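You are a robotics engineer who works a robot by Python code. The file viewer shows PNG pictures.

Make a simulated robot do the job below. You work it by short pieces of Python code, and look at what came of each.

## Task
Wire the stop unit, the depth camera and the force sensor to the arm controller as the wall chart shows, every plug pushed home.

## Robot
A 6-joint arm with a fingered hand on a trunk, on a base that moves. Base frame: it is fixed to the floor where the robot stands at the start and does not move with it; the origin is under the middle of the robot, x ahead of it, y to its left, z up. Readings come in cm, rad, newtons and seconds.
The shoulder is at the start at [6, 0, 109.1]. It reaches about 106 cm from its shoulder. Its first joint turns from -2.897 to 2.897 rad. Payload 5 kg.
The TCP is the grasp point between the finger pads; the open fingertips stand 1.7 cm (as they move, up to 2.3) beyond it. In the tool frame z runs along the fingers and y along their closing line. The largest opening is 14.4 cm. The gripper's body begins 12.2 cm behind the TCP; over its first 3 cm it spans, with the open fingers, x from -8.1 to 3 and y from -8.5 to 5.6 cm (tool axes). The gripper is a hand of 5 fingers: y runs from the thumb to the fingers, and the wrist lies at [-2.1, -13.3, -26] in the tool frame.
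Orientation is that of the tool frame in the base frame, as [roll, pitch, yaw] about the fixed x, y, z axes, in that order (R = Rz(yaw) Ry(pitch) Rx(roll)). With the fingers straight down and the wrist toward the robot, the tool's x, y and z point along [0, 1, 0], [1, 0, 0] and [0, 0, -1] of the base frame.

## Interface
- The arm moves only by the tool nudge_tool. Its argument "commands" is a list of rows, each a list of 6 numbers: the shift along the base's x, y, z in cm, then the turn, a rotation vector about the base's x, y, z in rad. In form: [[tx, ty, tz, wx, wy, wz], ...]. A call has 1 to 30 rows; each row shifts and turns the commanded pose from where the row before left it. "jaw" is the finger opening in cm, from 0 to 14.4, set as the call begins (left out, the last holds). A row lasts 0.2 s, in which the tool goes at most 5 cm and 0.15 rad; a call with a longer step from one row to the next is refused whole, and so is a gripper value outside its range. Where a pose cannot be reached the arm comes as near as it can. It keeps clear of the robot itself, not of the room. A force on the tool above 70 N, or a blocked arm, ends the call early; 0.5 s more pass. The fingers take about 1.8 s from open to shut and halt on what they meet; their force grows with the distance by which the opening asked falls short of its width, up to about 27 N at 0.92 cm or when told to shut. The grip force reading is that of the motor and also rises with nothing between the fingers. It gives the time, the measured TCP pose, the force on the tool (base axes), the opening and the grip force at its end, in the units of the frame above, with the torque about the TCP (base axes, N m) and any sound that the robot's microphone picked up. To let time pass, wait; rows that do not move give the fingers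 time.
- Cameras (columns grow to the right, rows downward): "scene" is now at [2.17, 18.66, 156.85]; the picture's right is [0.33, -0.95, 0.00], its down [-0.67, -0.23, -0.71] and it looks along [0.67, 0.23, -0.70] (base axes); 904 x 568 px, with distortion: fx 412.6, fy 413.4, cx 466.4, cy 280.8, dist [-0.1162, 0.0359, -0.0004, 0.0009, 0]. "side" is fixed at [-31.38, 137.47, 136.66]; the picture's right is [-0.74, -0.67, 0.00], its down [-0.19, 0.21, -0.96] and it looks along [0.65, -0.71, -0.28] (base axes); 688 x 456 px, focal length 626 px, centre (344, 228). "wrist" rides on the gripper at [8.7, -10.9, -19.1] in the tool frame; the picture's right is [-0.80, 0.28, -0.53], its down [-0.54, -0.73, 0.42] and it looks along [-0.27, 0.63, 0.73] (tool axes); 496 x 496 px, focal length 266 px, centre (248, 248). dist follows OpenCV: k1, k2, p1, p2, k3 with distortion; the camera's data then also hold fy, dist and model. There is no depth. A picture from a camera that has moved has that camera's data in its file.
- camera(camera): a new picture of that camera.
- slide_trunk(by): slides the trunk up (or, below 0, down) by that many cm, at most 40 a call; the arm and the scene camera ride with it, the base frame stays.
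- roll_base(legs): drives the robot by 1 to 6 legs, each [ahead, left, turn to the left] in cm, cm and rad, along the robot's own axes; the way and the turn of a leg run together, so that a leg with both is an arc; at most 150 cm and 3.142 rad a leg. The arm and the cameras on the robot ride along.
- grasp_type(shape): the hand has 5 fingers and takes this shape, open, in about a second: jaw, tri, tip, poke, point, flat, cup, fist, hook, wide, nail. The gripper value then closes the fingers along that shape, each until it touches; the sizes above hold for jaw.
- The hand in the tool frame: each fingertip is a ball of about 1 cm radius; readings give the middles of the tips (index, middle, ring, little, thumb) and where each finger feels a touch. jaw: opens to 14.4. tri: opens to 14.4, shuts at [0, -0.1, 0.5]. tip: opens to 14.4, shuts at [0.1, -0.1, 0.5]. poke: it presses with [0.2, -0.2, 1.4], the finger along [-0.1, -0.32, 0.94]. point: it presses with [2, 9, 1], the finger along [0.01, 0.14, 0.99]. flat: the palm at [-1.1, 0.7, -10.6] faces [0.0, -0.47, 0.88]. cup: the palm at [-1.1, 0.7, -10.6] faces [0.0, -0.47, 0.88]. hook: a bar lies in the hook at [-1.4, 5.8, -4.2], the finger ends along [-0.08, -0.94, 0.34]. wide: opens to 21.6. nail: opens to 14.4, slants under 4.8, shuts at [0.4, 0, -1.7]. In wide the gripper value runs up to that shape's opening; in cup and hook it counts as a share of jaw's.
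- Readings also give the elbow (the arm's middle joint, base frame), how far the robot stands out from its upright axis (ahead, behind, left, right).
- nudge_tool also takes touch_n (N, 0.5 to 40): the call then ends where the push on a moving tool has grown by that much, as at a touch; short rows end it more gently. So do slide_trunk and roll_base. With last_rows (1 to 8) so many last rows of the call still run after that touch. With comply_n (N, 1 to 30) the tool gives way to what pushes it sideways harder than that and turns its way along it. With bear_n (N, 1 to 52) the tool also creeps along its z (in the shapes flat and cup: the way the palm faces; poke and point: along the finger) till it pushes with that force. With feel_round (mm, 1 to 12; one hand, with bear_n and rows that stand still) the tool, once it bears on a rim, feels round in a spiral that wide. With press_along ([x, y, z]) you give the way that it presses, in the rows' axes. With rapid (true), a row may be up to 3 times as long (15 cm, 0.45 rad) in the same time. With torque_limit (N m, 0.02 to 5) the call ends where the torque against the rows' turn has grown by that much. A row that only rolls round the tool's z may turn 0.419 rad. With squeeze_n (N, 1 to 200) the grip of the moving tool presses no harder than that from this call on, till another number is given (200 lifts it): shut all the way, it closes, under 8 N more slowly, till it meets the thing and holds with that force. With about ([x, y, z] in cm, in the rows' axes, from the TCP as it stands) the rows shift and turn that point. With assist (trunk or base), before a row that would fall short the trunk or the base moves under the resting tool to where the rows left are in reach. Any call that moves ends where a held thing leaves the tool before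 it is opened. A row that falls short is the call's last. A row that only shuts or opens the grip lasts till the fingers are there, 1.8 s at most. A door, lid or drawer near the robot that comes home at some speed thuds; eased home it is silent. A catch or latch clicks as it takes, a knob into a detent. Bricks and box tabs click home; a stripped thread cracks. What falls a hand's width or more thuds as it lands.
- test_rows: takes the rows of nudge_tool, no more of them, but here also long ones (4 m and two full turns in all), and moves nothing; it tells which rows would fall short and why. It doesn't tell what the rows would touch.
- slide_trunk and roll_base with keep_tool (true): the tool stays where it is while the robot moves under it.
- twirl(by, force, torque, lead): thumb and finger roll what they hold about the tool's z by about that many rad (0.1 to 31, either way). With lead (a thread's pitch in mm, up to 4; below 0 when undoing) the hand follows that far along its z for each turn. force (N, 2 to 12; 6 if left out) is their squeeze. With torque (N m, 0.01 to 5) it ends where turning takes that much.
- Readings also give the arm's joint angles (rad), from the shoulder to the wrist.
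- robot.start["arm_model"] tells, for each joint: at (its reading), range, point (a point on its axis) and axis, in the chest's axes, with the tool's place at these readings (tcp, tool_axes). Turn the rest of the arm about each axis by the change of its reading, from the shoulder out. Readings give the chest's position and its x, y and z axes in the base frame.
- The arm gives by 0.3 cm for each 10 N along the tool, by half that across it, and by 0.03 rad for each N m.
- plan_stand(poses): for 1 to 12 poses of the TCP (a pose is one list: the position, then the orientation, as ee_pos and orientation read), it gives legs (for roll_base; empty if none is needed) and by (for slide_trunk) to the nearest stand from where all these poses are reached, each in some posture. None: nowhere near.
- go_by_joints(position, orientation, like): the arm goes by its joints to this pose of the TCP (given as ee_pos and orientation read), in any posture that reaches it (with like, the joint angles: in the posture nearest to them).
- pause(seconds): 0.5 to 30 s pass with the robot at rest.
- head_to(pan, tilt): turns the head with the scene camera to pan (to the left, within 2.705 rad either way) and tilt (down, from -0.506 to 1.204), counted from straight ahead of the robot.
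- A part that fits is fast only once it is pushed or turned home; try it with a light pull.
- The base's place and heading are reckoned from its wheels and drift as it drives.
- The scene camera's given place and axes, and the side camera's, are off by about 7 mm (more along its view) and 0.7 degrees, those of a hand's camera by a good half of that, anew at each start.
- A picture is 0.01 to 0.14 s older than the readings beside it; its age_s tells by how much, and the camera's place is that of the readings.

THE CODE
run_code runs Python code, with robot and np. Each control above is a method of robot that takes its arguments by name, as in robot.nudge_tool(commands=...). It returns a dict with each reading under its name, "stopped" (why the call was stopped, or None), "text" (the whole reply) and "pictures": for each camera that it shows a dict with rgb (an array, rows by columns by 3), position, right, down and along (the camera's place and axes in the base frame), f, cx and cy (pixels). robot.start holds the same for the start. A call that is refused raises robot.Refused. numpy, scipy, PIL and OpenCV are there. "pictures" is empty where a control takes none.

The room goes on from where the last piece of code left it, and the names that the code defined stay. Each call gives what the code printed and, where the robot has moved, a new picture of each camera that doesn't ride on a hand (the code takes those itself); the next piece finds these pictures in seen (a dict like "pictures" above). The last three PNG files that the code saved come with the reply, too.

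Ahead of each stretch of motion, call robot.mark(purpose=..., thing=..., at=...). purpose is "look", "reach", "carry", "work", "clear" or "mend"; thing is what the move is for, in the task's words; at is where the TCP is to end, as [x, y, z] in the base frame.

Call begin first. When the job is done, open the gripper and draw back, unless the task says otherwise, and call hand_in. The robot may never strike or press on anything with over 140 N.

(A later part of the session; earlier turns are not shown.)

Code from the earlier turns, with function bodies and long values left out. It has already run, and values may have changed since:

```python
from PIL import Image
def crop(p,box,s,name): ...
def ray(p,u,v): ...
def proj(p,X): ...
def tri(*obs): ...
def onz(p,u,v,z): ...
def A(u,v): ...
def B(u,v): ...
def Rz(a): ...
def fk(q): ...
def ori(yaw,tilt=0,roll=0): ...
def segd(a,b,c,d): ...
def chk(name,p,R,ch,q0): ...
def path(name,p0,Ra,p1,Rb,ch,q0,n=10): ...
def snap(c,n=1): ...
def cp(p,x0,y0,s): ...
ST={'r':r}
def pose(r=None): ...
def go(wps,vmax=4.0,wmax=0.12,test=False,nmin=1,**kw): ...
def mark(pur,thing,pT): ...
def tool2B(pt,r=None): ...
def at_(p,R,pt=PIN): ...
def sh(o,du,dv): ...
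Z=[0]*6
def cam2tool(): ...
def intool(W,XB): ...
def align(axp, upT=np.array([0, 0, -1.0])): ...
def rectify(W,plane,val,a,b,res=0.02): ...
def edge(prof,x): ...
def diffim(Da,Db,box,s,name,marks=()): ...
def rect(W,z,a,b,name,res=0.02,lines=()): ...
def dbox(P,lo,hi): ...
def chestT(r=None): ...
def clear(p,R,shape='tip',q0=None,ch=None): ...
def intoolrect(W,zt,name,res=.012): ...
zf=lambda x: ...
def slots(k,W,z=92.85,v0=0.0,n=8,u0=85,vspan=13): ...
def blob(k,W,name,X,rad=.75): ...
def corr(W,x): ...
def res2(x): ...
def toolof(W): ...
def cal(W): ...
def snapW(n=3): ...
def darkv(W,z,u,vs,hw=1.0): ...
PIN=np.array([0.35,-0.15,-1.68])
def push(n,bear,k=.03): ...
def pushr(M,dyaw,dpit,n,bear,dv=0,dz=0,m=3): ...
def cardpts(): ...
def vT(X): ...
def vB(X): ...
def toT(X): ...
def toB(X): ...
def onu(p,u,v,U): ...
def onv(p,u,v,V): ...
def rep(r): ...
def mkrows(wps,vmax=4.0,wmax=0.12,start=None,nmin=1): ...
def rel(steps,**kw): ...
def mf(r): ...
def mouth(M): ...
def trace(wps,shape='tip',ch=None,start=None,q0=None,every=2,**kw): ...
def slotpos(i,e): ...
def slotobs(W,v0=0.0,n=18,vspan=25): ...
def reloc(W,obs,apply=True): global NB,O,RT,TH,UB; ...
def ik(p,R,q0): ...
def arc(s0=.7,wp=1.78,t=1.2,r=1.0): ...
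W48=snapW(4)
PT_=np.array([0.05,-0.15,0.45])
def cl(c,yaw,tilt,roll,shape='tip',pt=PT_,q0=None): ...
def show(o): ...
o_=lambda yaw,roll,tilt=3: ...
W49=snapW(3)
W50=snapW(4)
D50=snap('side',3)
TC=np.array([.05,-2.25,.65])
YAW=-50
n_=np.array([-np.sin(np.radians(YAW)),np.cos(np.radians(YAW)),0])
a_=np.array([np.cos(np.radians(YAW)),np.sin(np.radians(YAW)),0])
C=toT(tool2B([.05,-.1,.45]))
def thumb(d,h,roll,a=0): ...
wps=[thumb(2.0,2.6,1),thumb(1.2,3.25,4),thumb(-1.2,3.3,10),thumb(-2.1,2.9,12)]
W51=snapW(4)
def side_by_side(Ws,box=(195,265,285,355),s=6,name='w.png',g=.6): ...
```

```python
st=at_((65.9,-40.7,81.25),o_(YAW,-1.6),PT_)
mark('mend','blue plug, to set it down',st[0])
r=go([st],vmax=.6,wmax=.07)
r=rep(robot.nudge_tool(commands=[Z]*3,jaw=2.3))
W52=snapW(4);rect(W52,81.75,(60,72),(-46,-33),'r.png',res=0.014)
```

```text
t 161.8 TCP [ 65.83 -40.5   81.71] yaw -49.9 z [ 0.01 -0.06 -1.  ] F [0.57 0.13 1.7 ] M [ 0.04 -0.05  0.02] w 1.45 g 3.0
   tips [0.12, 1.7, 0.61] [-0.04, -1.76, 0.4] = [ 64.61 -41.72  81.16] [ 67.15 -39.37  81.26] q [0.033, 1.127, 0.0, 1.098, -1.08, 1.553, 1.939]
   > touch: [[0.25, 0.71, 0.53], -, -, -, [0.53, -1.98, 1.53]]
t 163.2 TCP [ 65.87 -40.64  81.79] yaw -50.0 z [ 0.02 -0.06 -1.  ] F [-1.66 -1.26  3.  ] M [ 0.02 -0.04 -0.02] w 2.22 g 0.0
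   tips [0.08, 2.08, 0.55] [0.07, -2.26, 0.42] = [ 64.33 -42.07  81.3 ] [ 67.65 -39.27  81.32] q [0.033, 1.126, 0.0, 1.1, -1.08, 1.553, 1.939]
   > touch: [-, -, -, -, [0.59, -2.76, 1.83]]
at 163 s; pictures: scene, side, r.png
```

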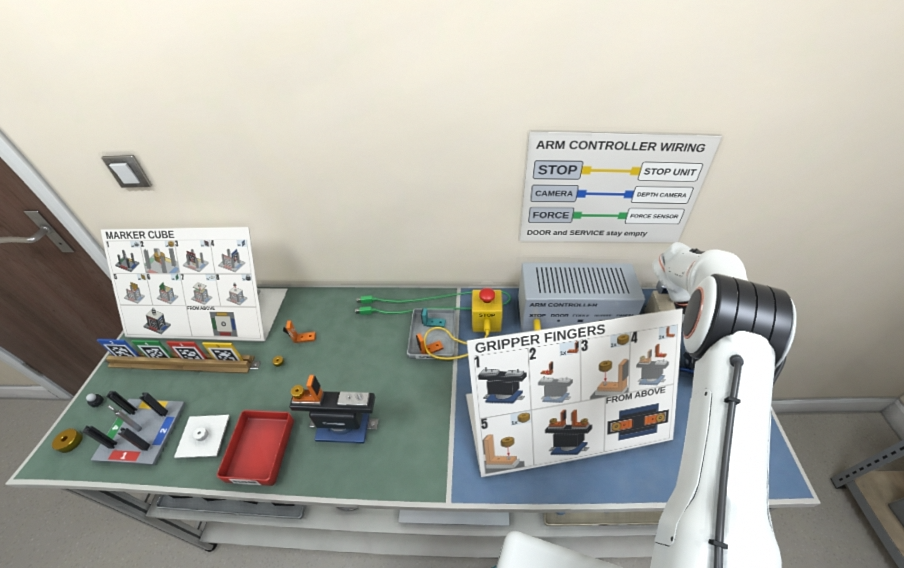

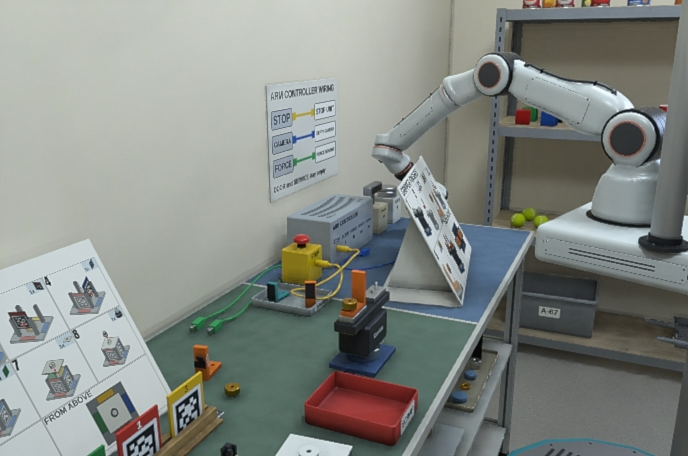

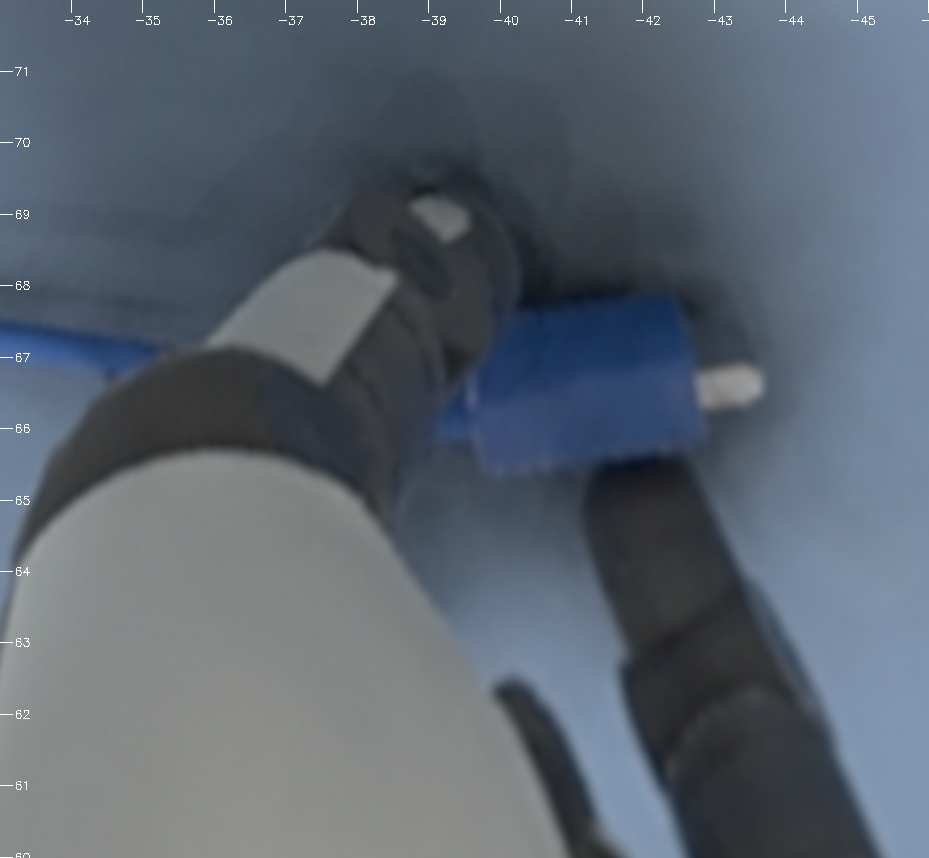

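```python
qn=np.array(ST['r']['joint angles'])
for yaw in (-83,-76):
  for tilt in (3,8):
    n_=np.array([-np.sin(np.radians(yaw)),np.cos(np.radians(yaw))]);print(yaw,tilt)
    for d,z,roll in [(-3.8,82,13),(1.5,81.8,13),(2.7,81.2,3),(2.7,81.2,0)]:
        c=np.array([66.1,-40.9])+d*n_;print('  ',d,roll,show(cl((c[0],c[1],z),yaw,tilt,roll)))
print('sockets')
for tilt in (3,8):
    for u in (74.5,76.4):
        print(tilt,u,show(cl((u,-36.1,85.5),0,tilt,0)),show(cl((u,-23.8,85.5),0,tilt,0)))
```

```text
-83 3
   -3.8 13 ([0.17, 1.02, 0.0, 1.22, -0.72, 1.48, 2.26], 0.0, 6.2, 7, 12.1, 18, 21.6)
   1.5 13 ([0.13, 1.16, 0.0, 0.94, -0.76, 1.65, 2.19], 0.0, 7.1, 10, 6.9, 18, 16.3)
   2.7 3 ([0.09, 1.58, 0.0, 0.21, -1.2, 2.33, 1.76], 0.005, 1.8, 30, 4.3, 2, 10.3)
   2.7 0 ([0.08, 1.53, 0.0, 0.3, -1.18, 2.29, 1.81], 0.043, 2.1, 29, 3.5, 2, 8.9)
-83 8
   -3.8 13 ([0.15, 0.99, 0.0, 1.28, -0.75, 1.41, 2.4], 0.0, 5.1, 7, 12.2, 18, 21.7)
   1.5 13 ([0.1, 1.13, 0.0, 1.02, -0.79, 1.57, 2.33], 0.0, 6.1, 25, 6.9, 18, 16.5)
   2.7 3 ([0.06, 1.43, 0.0, 0.5, -1.09, 2.08, 2.03], 0.0, 3.1, 29, 4.1, 2, 10.5)
   2.7 0 ([0.05, 1.59, 0.0, 0.21, -1.29, 2.35, 1.81], 0.011, 0.5, 30, 3.3, 2, 9.2)
-76 3
   -3.8 13 ([0.17, 1.0, 0.0, 1.25, -0.74, 1.42, 2.19], 0.0, 6.9, 5, 12.1, 18, 22.0)
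   1.5 13 ([0.12, 1.13, 0.0, 1.01, -0.77, 1.57, 2.14], 0.0, 6.9, 25, 7.0, 18, 16.9)
   2.7 3 ([0.07, 1.4, 0.0, 0.55, -1.06, 2.04, 1.9], 0.0, 3.8, 28, 4.6, 18, 11.0)
   2.7 0 ([0.06, 1.59, 0.0, 0.21, -1.28, 2.34, 1.66], 0.002, 0.8, 30, 3.8, 2, 9.7)
-76 8
   -3.8 13 ([0.15, 0.97, 0.0, 1.32, -0.78, 1.34, 2.33], 0.0, 5.1, 0, 12.2, 18, 22.5)
   1.5 13 ([0.1, 1.09, 0.0, 1.09, -0.8, 1.48, 2.28], 0.0, 5.6, 24, 7.1, 18, 17.4)
   2.7 3 ([0.05, 1.32, 0.0, 0.71, -1.04, 1.9, 2.07], 0.0, 3.9, 28, 4.6, 2, 11.6)
   2.7 0 ([0.04, 1.41, 0.0, 0.56, -1.14, 2.05, 1.97], 0.0, 2.8, 28, 3.7, 2, 10.2)
sockets
3 74.5 ([-0.04, 0.91, 0.0, 1.39, -1.15, 0.95, 1.68], 0.0, 3.0, 1, 2.4, 21, 11.2) ([-0.23, 0.85, 0.0, 1.49, -1.15, 1.04, 1.82], 0.0, 5.2, 1, 1.8, 20, 11.2)
3 76.4 ([-0.05, 0.95, 0.0, 1.3, -1.13, 0.99, 1.63], 0.0, 4.9, 1, 0.5, 21, 9.3) ([-0.23, 0.9, 0.0, 1.41, -1.14, 1.08, 1.77], 0.0, 7.0, 5, -0.1, 20, 9.3)
8 74.5 ([-0.03, 0.86, 0.0, 1.49, -1.2, 0.83, 1.85], 0.0, 1.0, 1, 2.6, 21, 13.0) ([-0.23, 0.81, 0.0, 1.59, -1.21, 0.93, 2.0], 0.0, 3.2, 1, 2.2, 20, 13.0)
8 76.4 ([-0.04, 0.91, 0.0, 1.41, -1.17, 0.86, 1.8], 0.0, 2.9, 1, 0.7, 21, 11.1) ([-0.23, 0.85, 0.0, 1.51, -1.19, 0.96, 1.95], 0.0, 5.0, 1, 0.3, 20, 11.1)
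at 163 s; pictures: none, as the robot has not moved
```

```python
HD=np.radians(-83);a_=np.array([np.cos(HD),np.sin(HD),0]);n_=np.array([-np.sin(HD),np.cos(HD),0])
FF=np.array([66.35,-42.78,80.04]);PV=FF-1.6*a_+0.6*n_
NC=np.array([.55,-2.37,1.72]);YAW=-75;TL=6
def nail(d,h,roll=12.5,yaw=None,a=0): return at_(PV+d*n_+a*a_+[0,0,h],o_(YAW if yaw is None else yaw,roll,TL),NC)
p,R=pose()
wps=[(p+[0,0,1.9],o_(-53,1,3)),nail(0.2,2.45,7,-64),nail(-1.6,2.35,12,-74),nail(-2.0,1.5)]
mark('mend','blue plug, to tip it flat',wps[-1][0])
rows=mkrows(wps,vmax=1.3,wmax=.1);print(len(rows))
k=3
r=rep(robot.nudge_tool(commands=rows[:k]));r=rep(robot.nudge_tool(commands=rows[k:],jaw=1.4))
print('nail',toT(tool2B(NC)))
W53=snapW(4);rect(W53,81.75,(60,72),(-46,-35),'r.png',res=0.014)
```

```text
9
t 164.3 TCP [ 65.78 -40.73  83.48] yaw -55.4 z [ 0.06 -0.03 -1.  ] F [ 0.19 -0.06 -0.2 ] M [-0.02  0.03  0.  ] w 2.07 g 0.0
   tips [0.08, 2.08, 0.55] [-0.02, -2.33, 0.46] = [ 64.14 -42.    82.87] [ 67.7  -39.4   83.09] q [0.058, 1.089, 0.0, 1.098, -1.016, 1.576, 1.951]
t 166.0 TCP [ 62.01 -41.53  82.4 ] yaw -76.1 z [ 0.23 -0.04 -0.97] F [0.18 0.89 0.1 ] M [0.01 0.02 0.02] w 1.5 g 0.1
   tips [0.1, 1.59, 0.55] [-0.08, -1.82, 0.39] = [ 60.66 -42.05  81.53] [ 63.79 -41.    82.41] q [0.152, 0.976, 0.0, 1.302, -0.771, 1.374, 2.264]
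nail [ 64.77 -41.53  81.3 ]
at 166 s; pictures: scene, side, r.png
```

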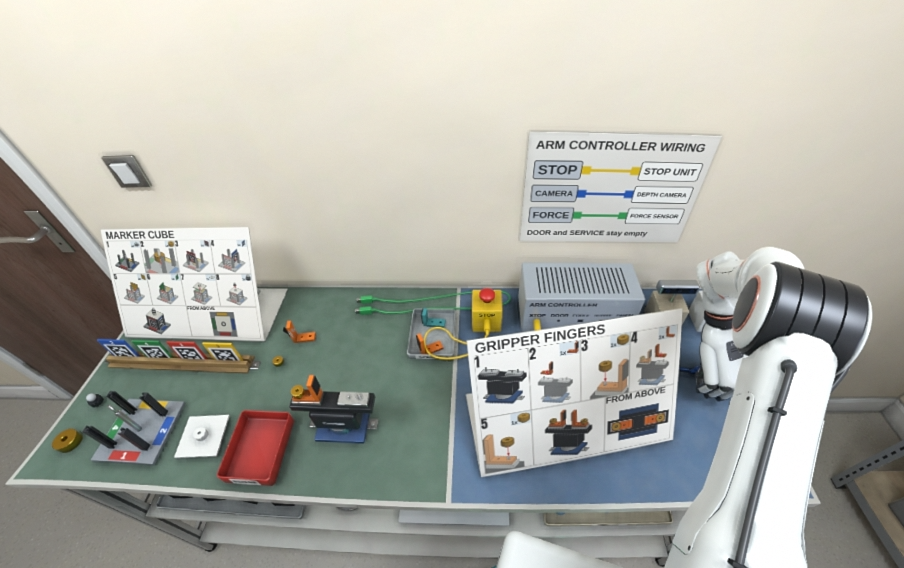

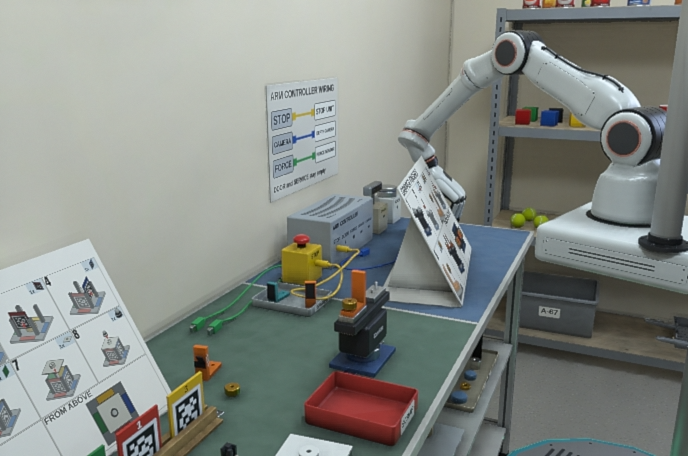

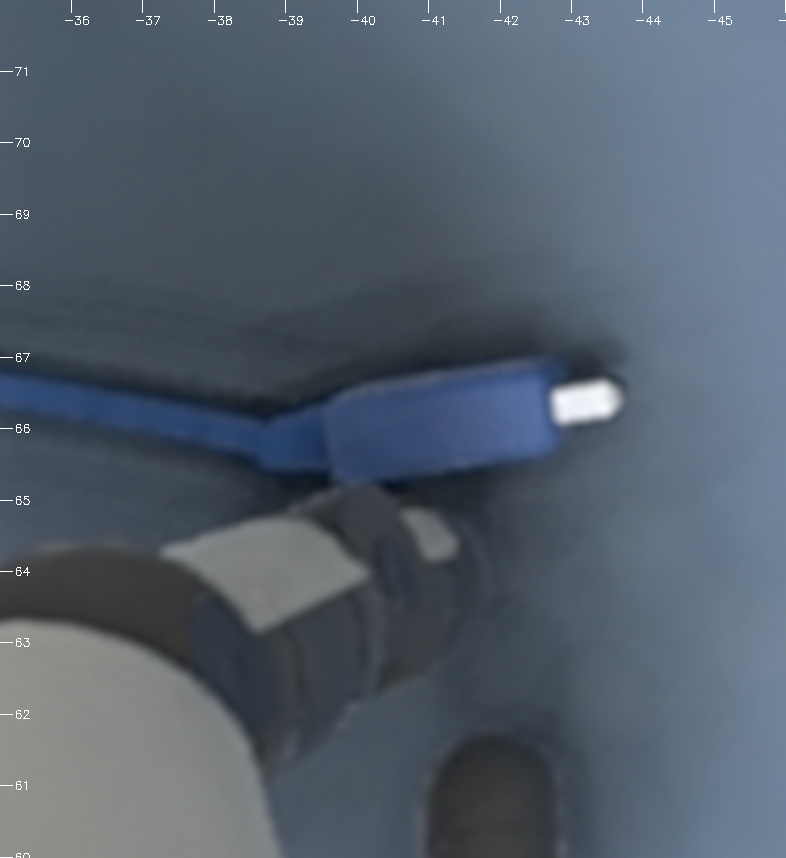

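```python
PV=np.array([66.65,-41.15,80.04])
wps=[nail(-1.3,1.38),nail(-.55,1.66),nail(.11,1.78),nail(.65,1.72)]
mark('mend','blue plug, to tip it flat',nail(2.4,1.0)[0])
r=go(wps,vmax=.25);print('nail',toT(tool2B(NC)))
W54=snapW(4);rect(W54,81.2,(62,72),(-46,-36),'r.png',res=0.012)
```

```text
t 168.8 TCP [ 64.64 -40.85  82.89] yaw -76.4 z [ 0.23 -0.05 -0.97] F [0.66 0.42 0.  ] M [ 0.    0.   -0.01] w 1.5 g 0.2
   tips [0.1, 1.59, 0.55] [-0.08, -1.82, 0.39] = [ 63.28 -41.37  82.03] [ 66.43 -40.34  82.89] q [0.127, 1.026, 0.0, 1.194, -0.782, 1.456, 2.234]
nail [ 67.4  -40.87  81.77]
at 169 s; pictures: scene, side, r.png
```

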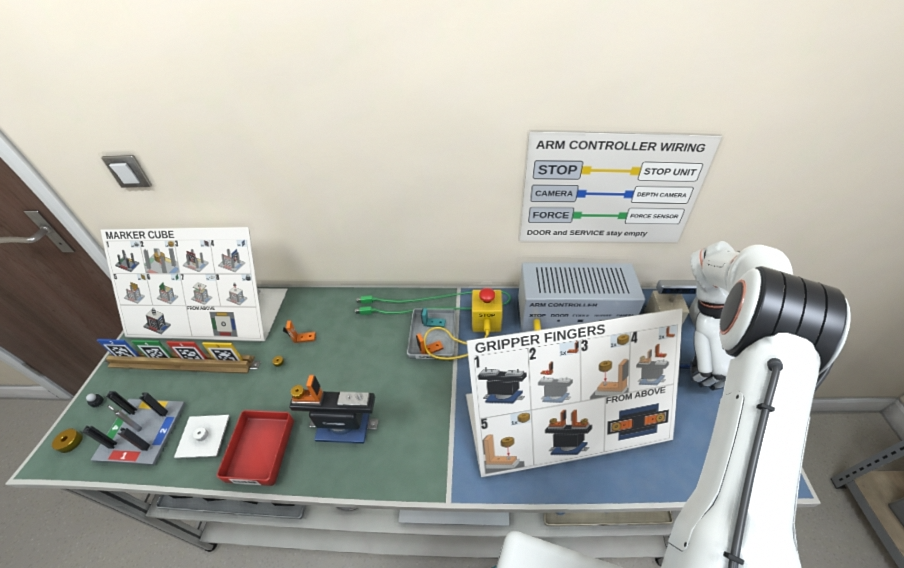

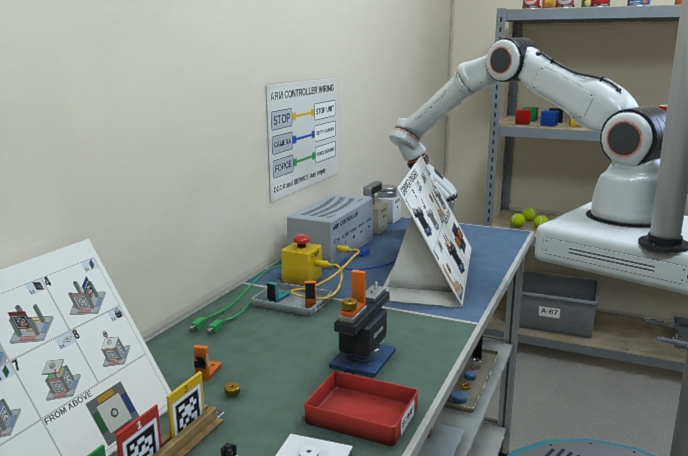

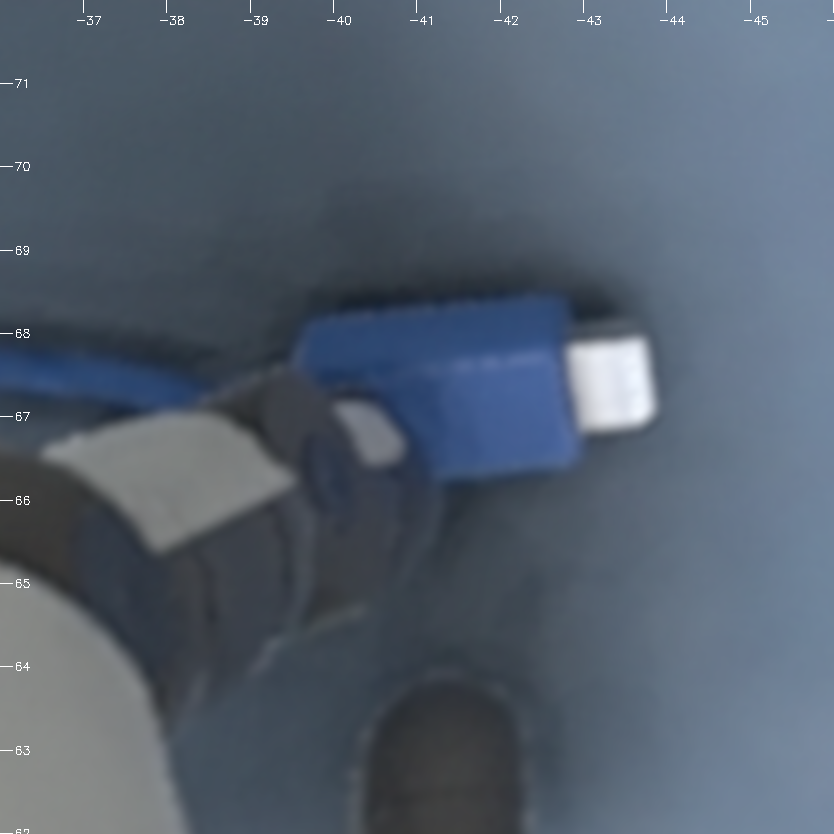

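```python
HD=np.radians(-85);a_=np.array([np.cos(HD),np.sin(HD),0]);n_=np.array([-np.sin(HD),np.cos(HD),0])
PV=np.array([66.7,-40.75,80.04])
TR=np.array([-.03,-1.85,.4])
def tc(d,h,roll=12.5,yaw=-77,a=0): return at_(PV+d*n_+a*a_+[0,0,h],o_(yaw,roll,TL),TR)
print((toT(tool2B(TR))-PV)@n_,(toT(tool2B(TR))-PV)@a_,toT(tool2B(TR))[2]-80.04)
wps=[tc(.1,2.66,a=-.35),tc(.5,2.4,a=-.3),tc(1.2,2.3,yaw=-78,a=-.2),tc(1.95,2.2,yaw=-80,a=-.1)]
for w in wps[-1:]: print(show(clear(*w,'tip')))
r=go(wps,vmax=.25);print('nail',toT(tool2B(NC)))
W55=snapW(4);rect(W55,81.24,(62,72),(-46,-36),'r.png',res=0.012)
```

```text
-0.19847391611675022 -0.3917707199372541 2.8482072710008453
([0.12, 1.12, 0.0, 1.04, -0.78, 1.56, 2.25], 0.0, 6.4, 24, 7.4, 18, 17.0)
t 171.8 TCP [ 66.61 -40.81  82.31] yaw -81.0 z [ 0.23 -0.07 -0.97] F [ 0.1  -0.35  1.2 ] M [0.02 0.   0.  ] w 1.38 g 0.1
   tips [0.1, 1.59, 0.55] [-0.03, -1.82, 0.51] = [ 65.23 -41.23  81.44] [ 68.47 -40.5   82.21] q [0.117, 1.108, 0.0, 1.052, -0.78, 1.548, 2.253]
   > touch: [-, -, -, -, [-0.07, -1.67, 1.51]]
nail [ 69.37 -41.06  81.22]
at 172 s; pictures: scene, side, r.png
```

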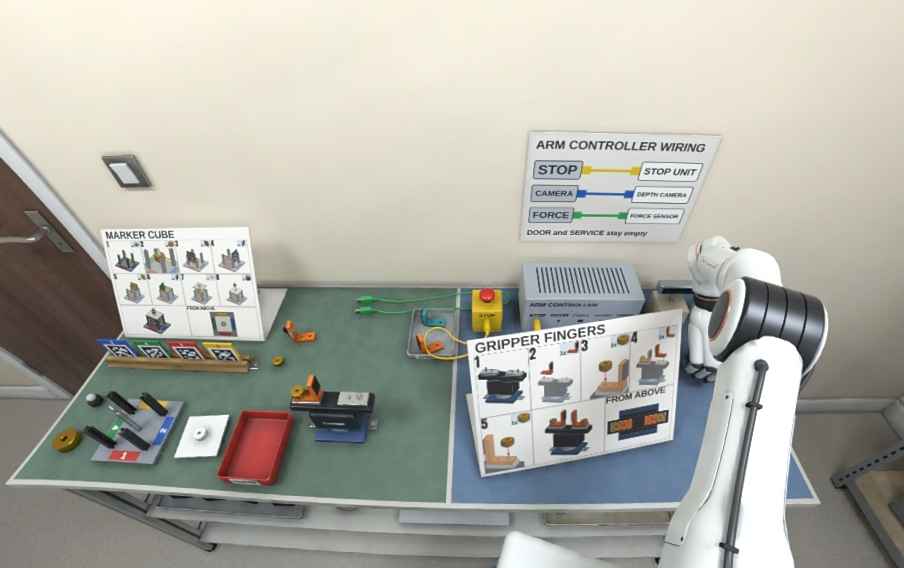

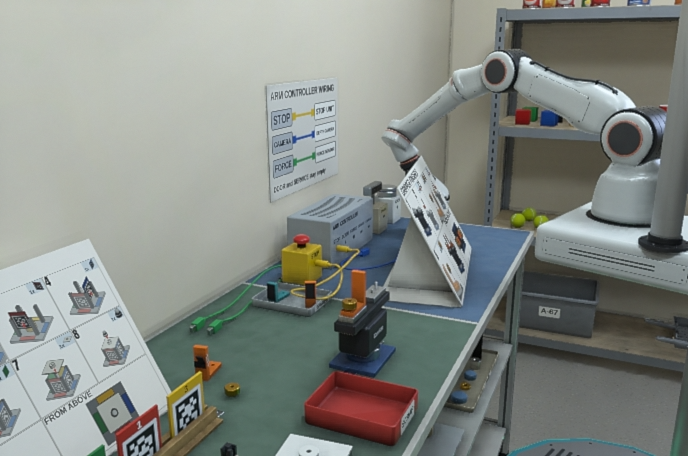

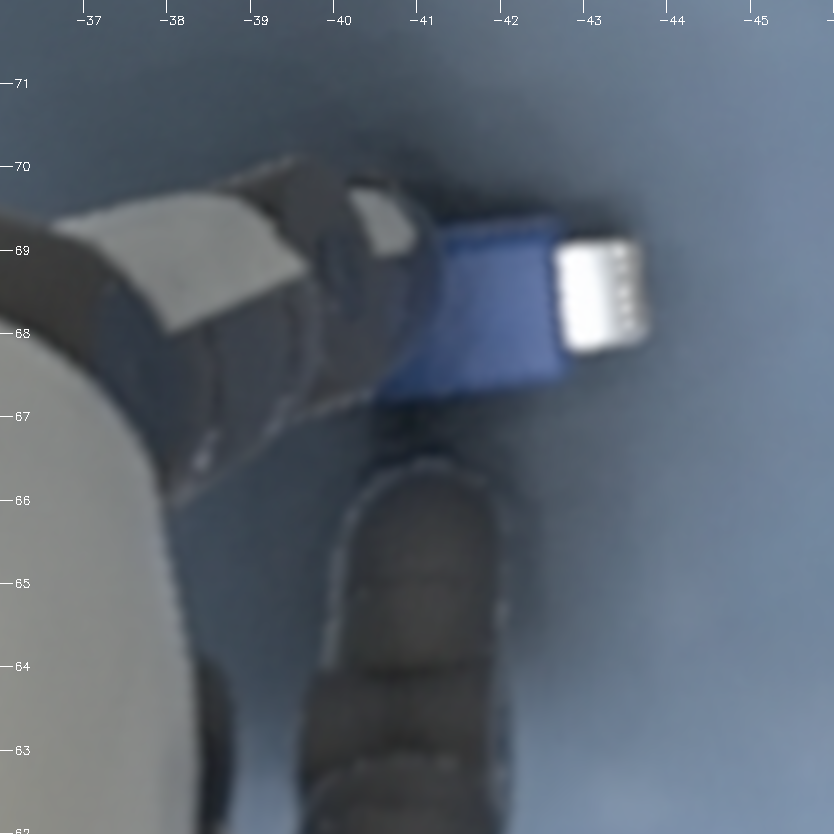

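```python
r=rel([list(.0*n_+[0,0,.14]),list(.2*n_+[0,0,.04])]+[list(.22*n_)]*2+[list(.2*n_+[0,0,-.05]),list(.1*n_+[0,0,-.08])])
W56=snapW(4);rect(W56,81.24,(63,73),(-46,-36),'r.png',res=0.012)
```

```text
t 173.6 TCP [ 67.46 -40.63  82.35] yaw -81.0 z [ 0.23 -0.07 -0.97] F [ 0.61 -0.4   0.2 ] M [-0.01 -0.01  0.01] w 1.37 g 0.1
   tips [0.1, 1.59, 0.55] [-0.03, -1.82, 0.51] = [ 66.08 -41.05  81.48] [ 69.32 -40.32  82.25] q [0.11, 1.131, 0.0, 1.007, -0.789, 1.58, 2.238]
at 174 s; pictures: scene, side, r.png
```

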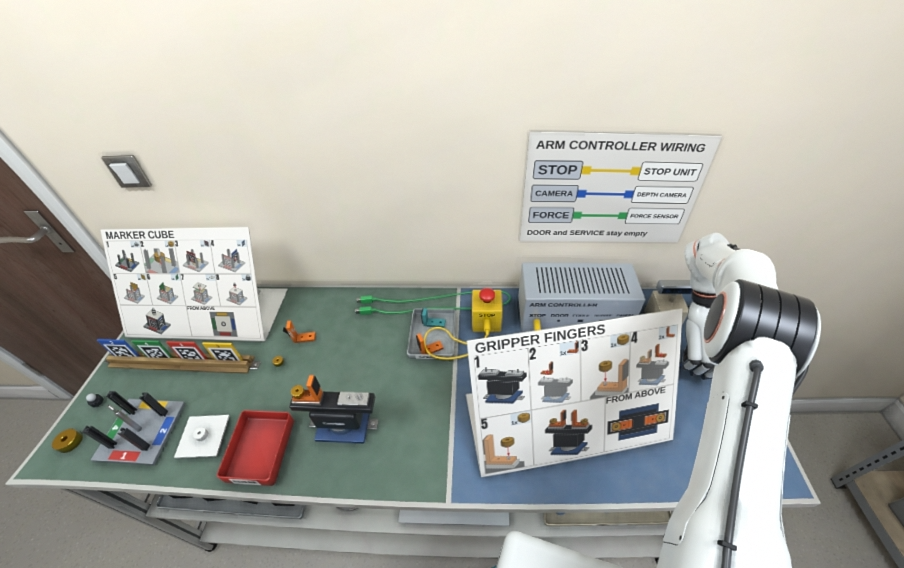

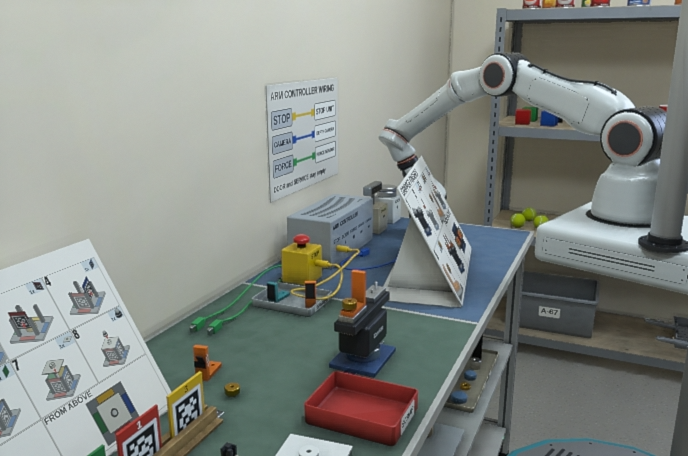

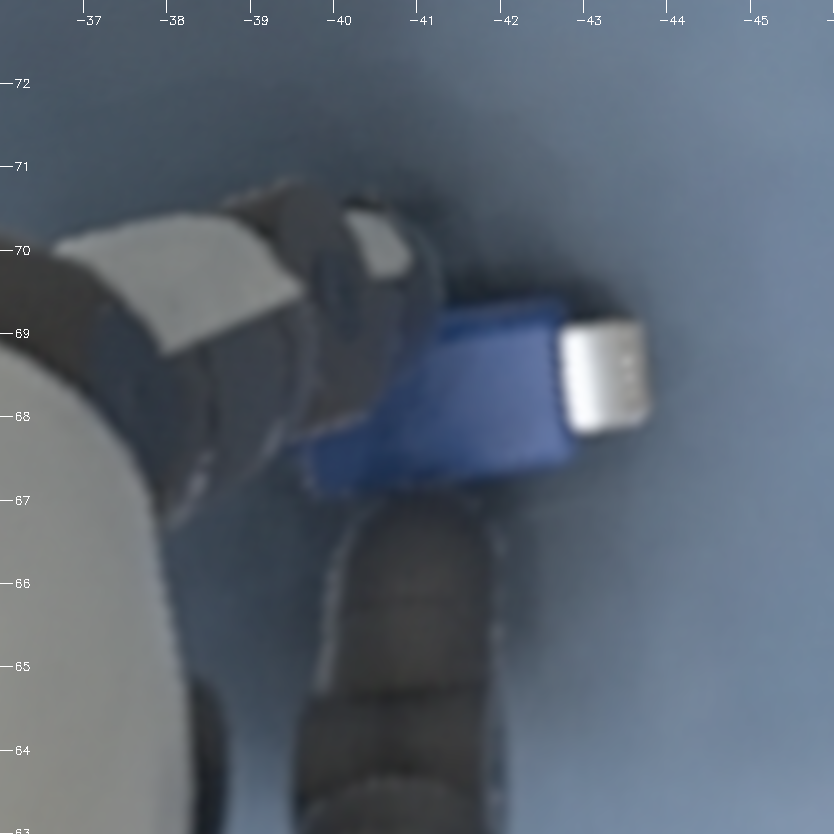

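```python
rel([list(.08*n_+[0,0,-.12])])
IC=np.array([.09,1.87,.55]);I0=toT(tool2B([.1,1.59,.55]));print('index',I0)
def ic(d,h,roll,yaw=-81,a=0): return at_(np.array([I0[0],I0[1],80.04])+d*n_+a*a_+[0,0,h],o_(yaw,roll,TL),IC)
w0=ic(.05,1.22,12.5)
wps=[ic(.05,1.15,10),ic(.05,1.12,6,-82),ic(.05,1.1,2.5,-82,-.1)]
print(show(clear(*wps[-1],'tip')))
rows=mkrows([w0],vmax=1)+mkrows(wps,start=w0,vmax=.4,wmax=.04)
print(len(rows),robot.test_rows(commands=rows)['text'])
mark('reach','blue plug',wps[-1][0])
r=rep(robot.nudge_tool(commands=rows,jaw=1.95))
W57=snapW(4);rect(W57,81.24,(63,73),(-46,-36),'r.png',res=0.012)
```

```text
t 174.2 TCP [ 67.7  -40.79  82.27] yaw -81.0 z [ 0.23 -0.07 -0.97] F [ 0.63  0.33 -0.4 ] M [-0.01  0.   -0.01] w 1.37 g 0.0
   tips [0.08, 1.74, 0.42] [-0.03, -1.82, 0.51] = [ 66.14 -41.2   81.49] [ 69.56 -40.48  82.17] q [0.11, 1.136, 0.0, 0.998, -0.791, 1.581, 2.236]
   > touch: [-, -, -, -, [-0.07, -0.95, 1.16]]
index [ 66.31 -41.21  81.4 ]
([0.07, 1.43, 0.0, 0.49, -1.09, 2.11, 1.97], 0.0, 3.3, 29, 4.5, 2, 10.8)
8 every row is in reach
fingertips at the last pose, as now bent (base frame): [[75.7, -18.6, 81.1], [76.4, -15.9, 88.2], [75.9, -13.6, 89.2], [75.2, -11.9, 89.9], [78.8, -17.0, 81.3]]
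t 176.6 TCP [ 68.13 -40.56  81.86] yaw -82.7 z [ 0.06 -0.1  -0.99] F [-0.02 -0.73  3.9 ] M [-0.03  0.1   0.  ] w 1.85 g 0.1
   tips [0.18, 1.96, 0.61] [-0.02, -2.16, 0.53] = [ 66.24 -41.06  81.19] [ 70.29 -40.31  81.42] q [0.075, 1.438, 0.0, 0.48, -1.098, 2.117, 1.96]
   > touch: [[0.53, 2.2, 1.75], -, -, -, -]
at 177 s; pictures: scene, side, r.png
```

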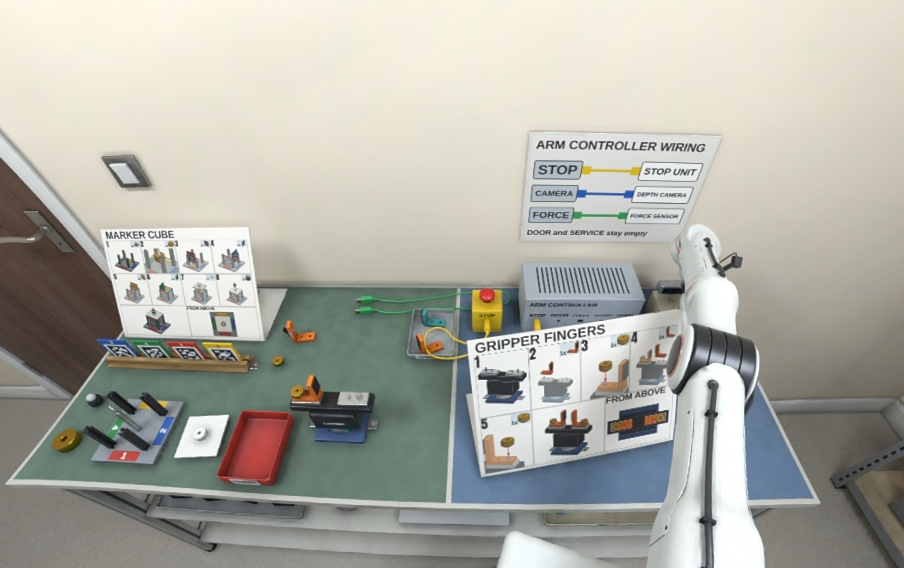

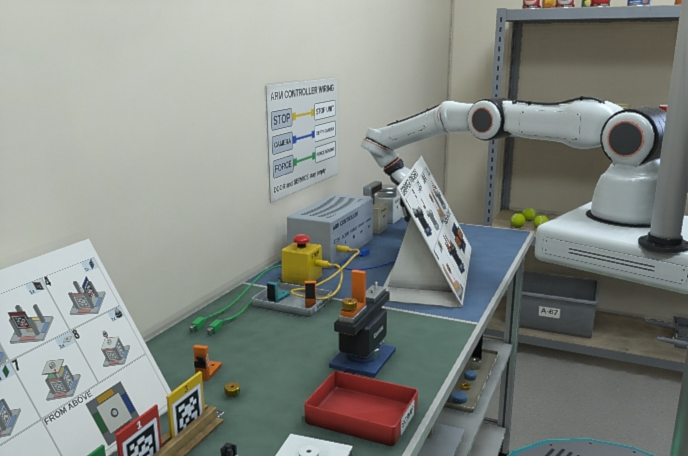

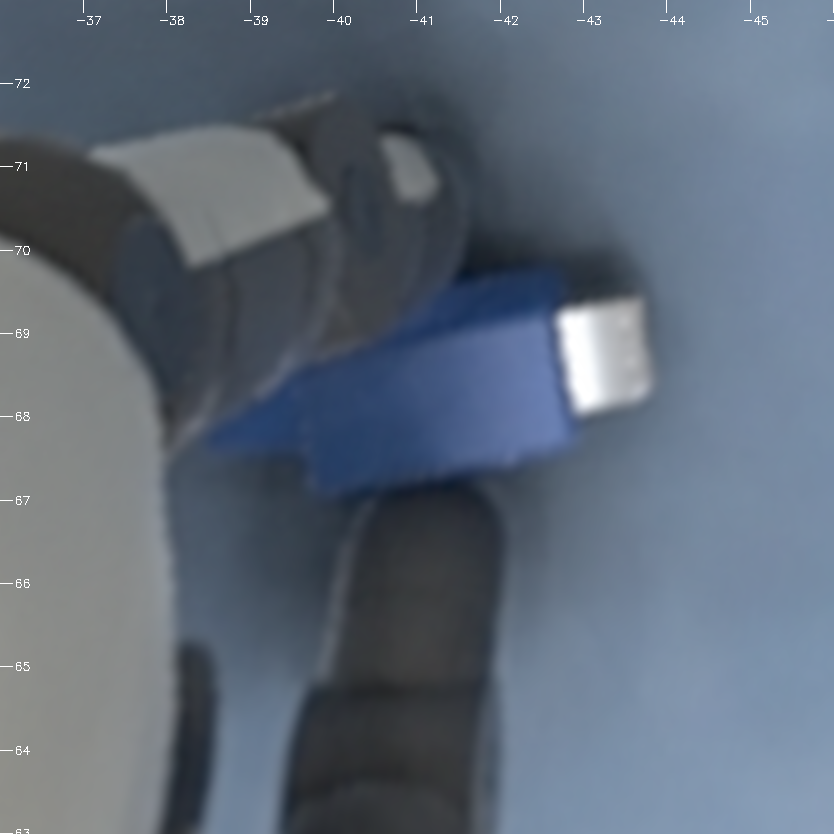

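```python
r=rel([[0,0,.15],[0,0,0],[0,0,0]],jaw=2.9)
W58=snapW(4);rect(W58,81.24,(63,73),(-46,-36),'r.png',res=0.012)
```

```text
t 177.6 TCP [ 68.23 -40.78  81.86] yaw -82.6 z [ 0.06 -0.1  -0.99] F [ 1.12 -0.77  1.2 ] M [-0.    0.02  0.03] w 2.78 g 0.0
   tips [-0.06, 2.55, 0.6] [0.04, -2.62, 0.36] = [ 65.73 -41.12  81.15] [ 70.85 -40.51  81.62] q [0.077, 1.436, 0.0, 0.482, -1.098, 2.117, 1.958]
   > touch: [[0.42, 2.71, 1.86], -, -, -, -]
at 178 s; pictures: scene, side, r.png
```

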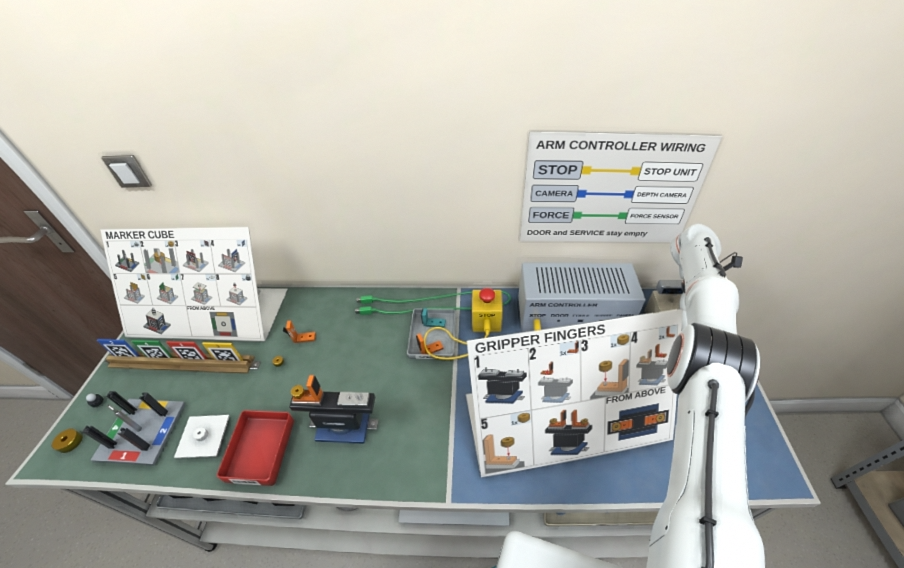

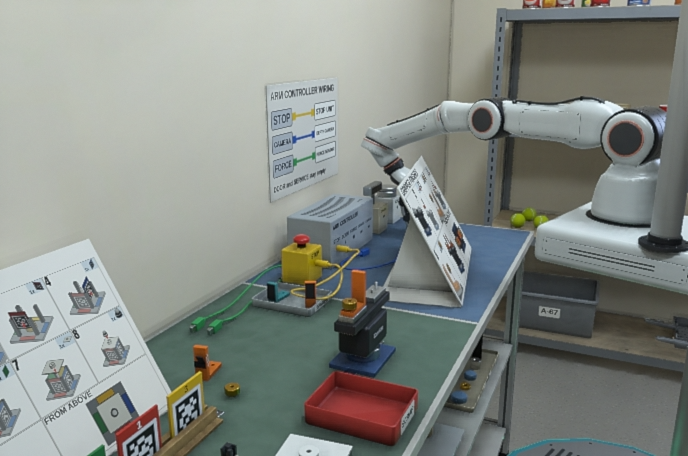

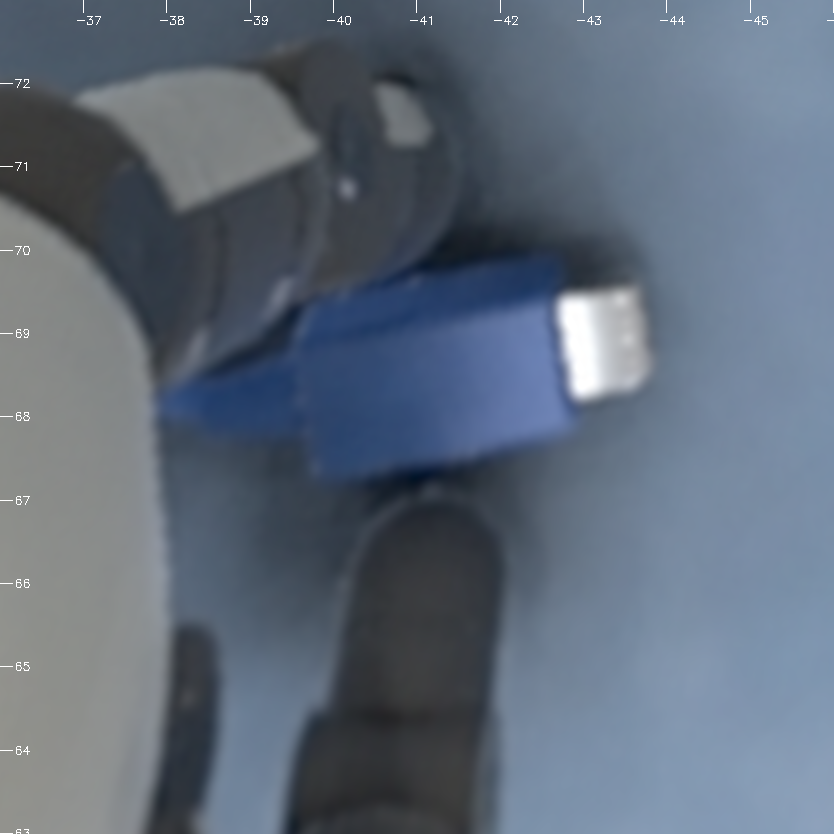

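```python
qn=np.array([0.05,1.2,0,.9,-1.05,1.7,1.95])
print(PIN)
for yaw,tilt in [(-76,4),(-72,4),(-68,4),(-64,4),(-72,6)]:
    print(yaw,tilt,show(cl((68.4,-40.9,81.08),yaw,tilt,0,'nail',PIN)))
for tilt in (2,4,6):
    for u in (73.5,74.6,76.4):
        print(tilt,u,show(cl((u,-36.1,85.4),0,tilt,0,'nail',PIN)))
cp_,cR=chestT();ch2=(cp_+[0,-12,0],cR)
print('base 12 right')
for yaw,tilt in [(-80,4)]:
    print(show(clear(*at_((68.4,-40.9,81.08),o_(yaw,0,tilt),PIN),'nail',qn,ch2)))
for u in (73.5,74.6,76.4): print(u,show(clear(*at_((u,-36.1,85.4),o_(0,0,4),PIN),'nail',qn,ch2)))
```

```text
[ 0.35 -0.15 -1.68]
-76 4 ([0.06, 1.59, 0.0, 0.27, -1.22, 2.23, 1.75], 0.0, -0.4, 30, 2.2, 2, 10.1)
-72 4 ([0.06, 1.47, 0.0, 0.5, -1.13, 2.04, 1.86], 0.0, 1.1, 29, 2.5, 2, 10.7)
-68 4 ([0.05, 1.4, 0.0, 0.62, -1.1, 1.93, 1.89], 0.0, 1.6, 28, 2.8, 15, 11.3)
-64 4 ([0.04, 1.35, 0.0, 0.72, -1.08, 1.83, 1.91], 0.0, 1.9, 28, 2.7, 15, 11.9)
-72 6 ([0.05, 1.43, 0.0, 0.58, -1.11, 1.97, 1.94], 0.0, 1.3, 29, 2.6, 2, 10.9)
2 73.5 ([-0.03, 0.93, 0.0, 1.42, -1.17, 0.93, 1.72], 0.0, 2.0, 1, 2.7, 20, 12.1)
2 74.6 ([-0.04, 0.95, 0.0, 1.37, -1.16, 0.95, 1.69], 0.0, 3.1, 0, 1.7, 20, 11.0)
2 76.4 ([-0.05, 1.0, 0.0, 1.28, -1.14, 0.98, 1.64], 0.0, 4.5, 23, 0.1, 20, 9.2)
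4 73.5 ([-0.03, 0.91, 0.0, 1.45, -1.19, 0.88, 1.79], 0.0, 1.3, 0, 2.9, 20, 12.7)
4 74.6 ([-0.04, 0.94, 0.0, 1.4, -1.17, 0.9, 1.76], 0.0, 2.3, 0, 1.8, 20, 11.6)
4 76.4 ([-0.04, 0.98, 0.0, 1.32, -1.15, 0.94, 1.71], 0.0, 3.9, 22, 0.2, 20, 9.8)
6 73.5 ([-0.03, 0.9, 0.0, 1.49, -1.21, 0.84, 1.86], 0.0, 0.5, 0, 3.0, 20, 13.3)
6 74.6 ([-0.03, 0.92, 0.0, 1.44, -1.2, 0.85, 1.83], 0.0, 1.4, 0, 1.9, 20, 12.2)
6 76.4 ([-0.04, 0.96, 0.0, 1.36, -1.17, 0.89, 1.77], 0.0, 3.1, 0, 0.3, 20, 10.4)
base 12 right
([-0.08, 1.33, 0.0, 0.77, -0.96, 2.0, 2.16], 0.0, 4.9, 29, 2.0, 2, 9.7)
73.5 ([-0.22, 0.86, 0.0, 1.55, -1.19, 0.97, 1.92], 0.0, 1.3, 0, 2.9, 20, 12.7)
74.6 ([-0.23, 0.89, 0.0, 1.51, -1.18, 0.99, 1.9], 0.0, 2.3, 0, 1.8, 20, 11.6)
76.4 ([-0.23, 0.93, 0.0, 1.43, -1.16, 1.02, 1.85], 0.0, 4.0, 0, 0.2, 20, 9.8)
at 178 s; pictures: none, as the robot has not moved
```

```python
p,R=pose()
mark('reach','blue plug',at_((68.4,-40.9,81.08),o_(-80,0,4),PIN)[0])
go([(p+[-.1,0,2],o_(-82,3,6)),(p+[-1.0,0,3.8],o_(-80,4,5))],vmax=1.5)
xy=np.array(ST['r']['robot x, y, heading']);d=toB([4.1,-15,0])[:2]-xy[:2];c,s=np.cos(xy[2]),np.sin(xy[2]);leg=[c*d[0]+s*d[1],-s*d[0]+c*d[1],0];print(leg)
r=rep(robot.roll_base(legs=[[float(x) for x in leg]],keep_tool=True));print(r['robot x, y, heading'],toT([*r['robot x, y, heading'][:2],0]))
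r=rep(robot.grasp_type(shape='nail'))
W59=snapW(4);crop(W59,(0,0,496,496),2,'w.png');rect(W59,81.24,(62,74),(-47,-35),'r.png',res=0.014);rect(W59,88.35,(75,84),(-56,-30),'r2.png',res=0.025)
```

```text
t 179.1 TCP [ 67.2  -40.58  85.65] yaw -80.5 z [ 0.08 -0.07 -0.99] F [-0.48  0.47  0.3 ] M [ 0.   -0.02  0.01] w 2.74 g 0.0
   tips [-0.06, 2.55, 0.6] [0.04, -2.62, 0.36] = [ 64.73 -41.    84.87] [ 69.81 -40.2   85.48] q [0.086, 1.241, 0.0, 0.744, -1.014, 1.976, 2.012]
[np.float64(3.578510934882641), np.float64(-11.252545346651058), 0]
t 182.1 TCP [ 67.29 -40.34  85.68] yaw -80.5 z [ 0.08 -0.07 -0.99] F [-0.03 -0.1   0.8 ] M [0.01 0.03 0.02] w 2.74 g 0.2
   tips [-0.06, 2.55, 0.6] [0.04, -2.62, 0.36] = [ 64.83 -40.76  84.9 ] [ 69.91 -39.96  85.5 ] q [-0.072, 1.089, 0.0, 1.031, -0.881, 1.857, 2.246]
[8.2, -12.46, -0.016] [  4.04 -14.71   0.  ]
t 183.0 TCP [ 67.3  -40.33  85.67] yaw -80.5 z [ 0.08 -0.07 -0.99] F [-0.62 -0.96 -0.1 ] M [ 0.01  0.01 -0.01] w 13.39 g 0.2
   tips [0.0, 7.81, 0.5] [0.01, -8.13, 0.34] = [ 59.66 -41.7   84.64] [ 75.32 -38.97  85.89] q [-0.072, 1.089, 0.0, 1.03, -0.881, 1.859, 2.246]
at 184 s; pictures: scene, side, w.png, r.png, r2.png
```

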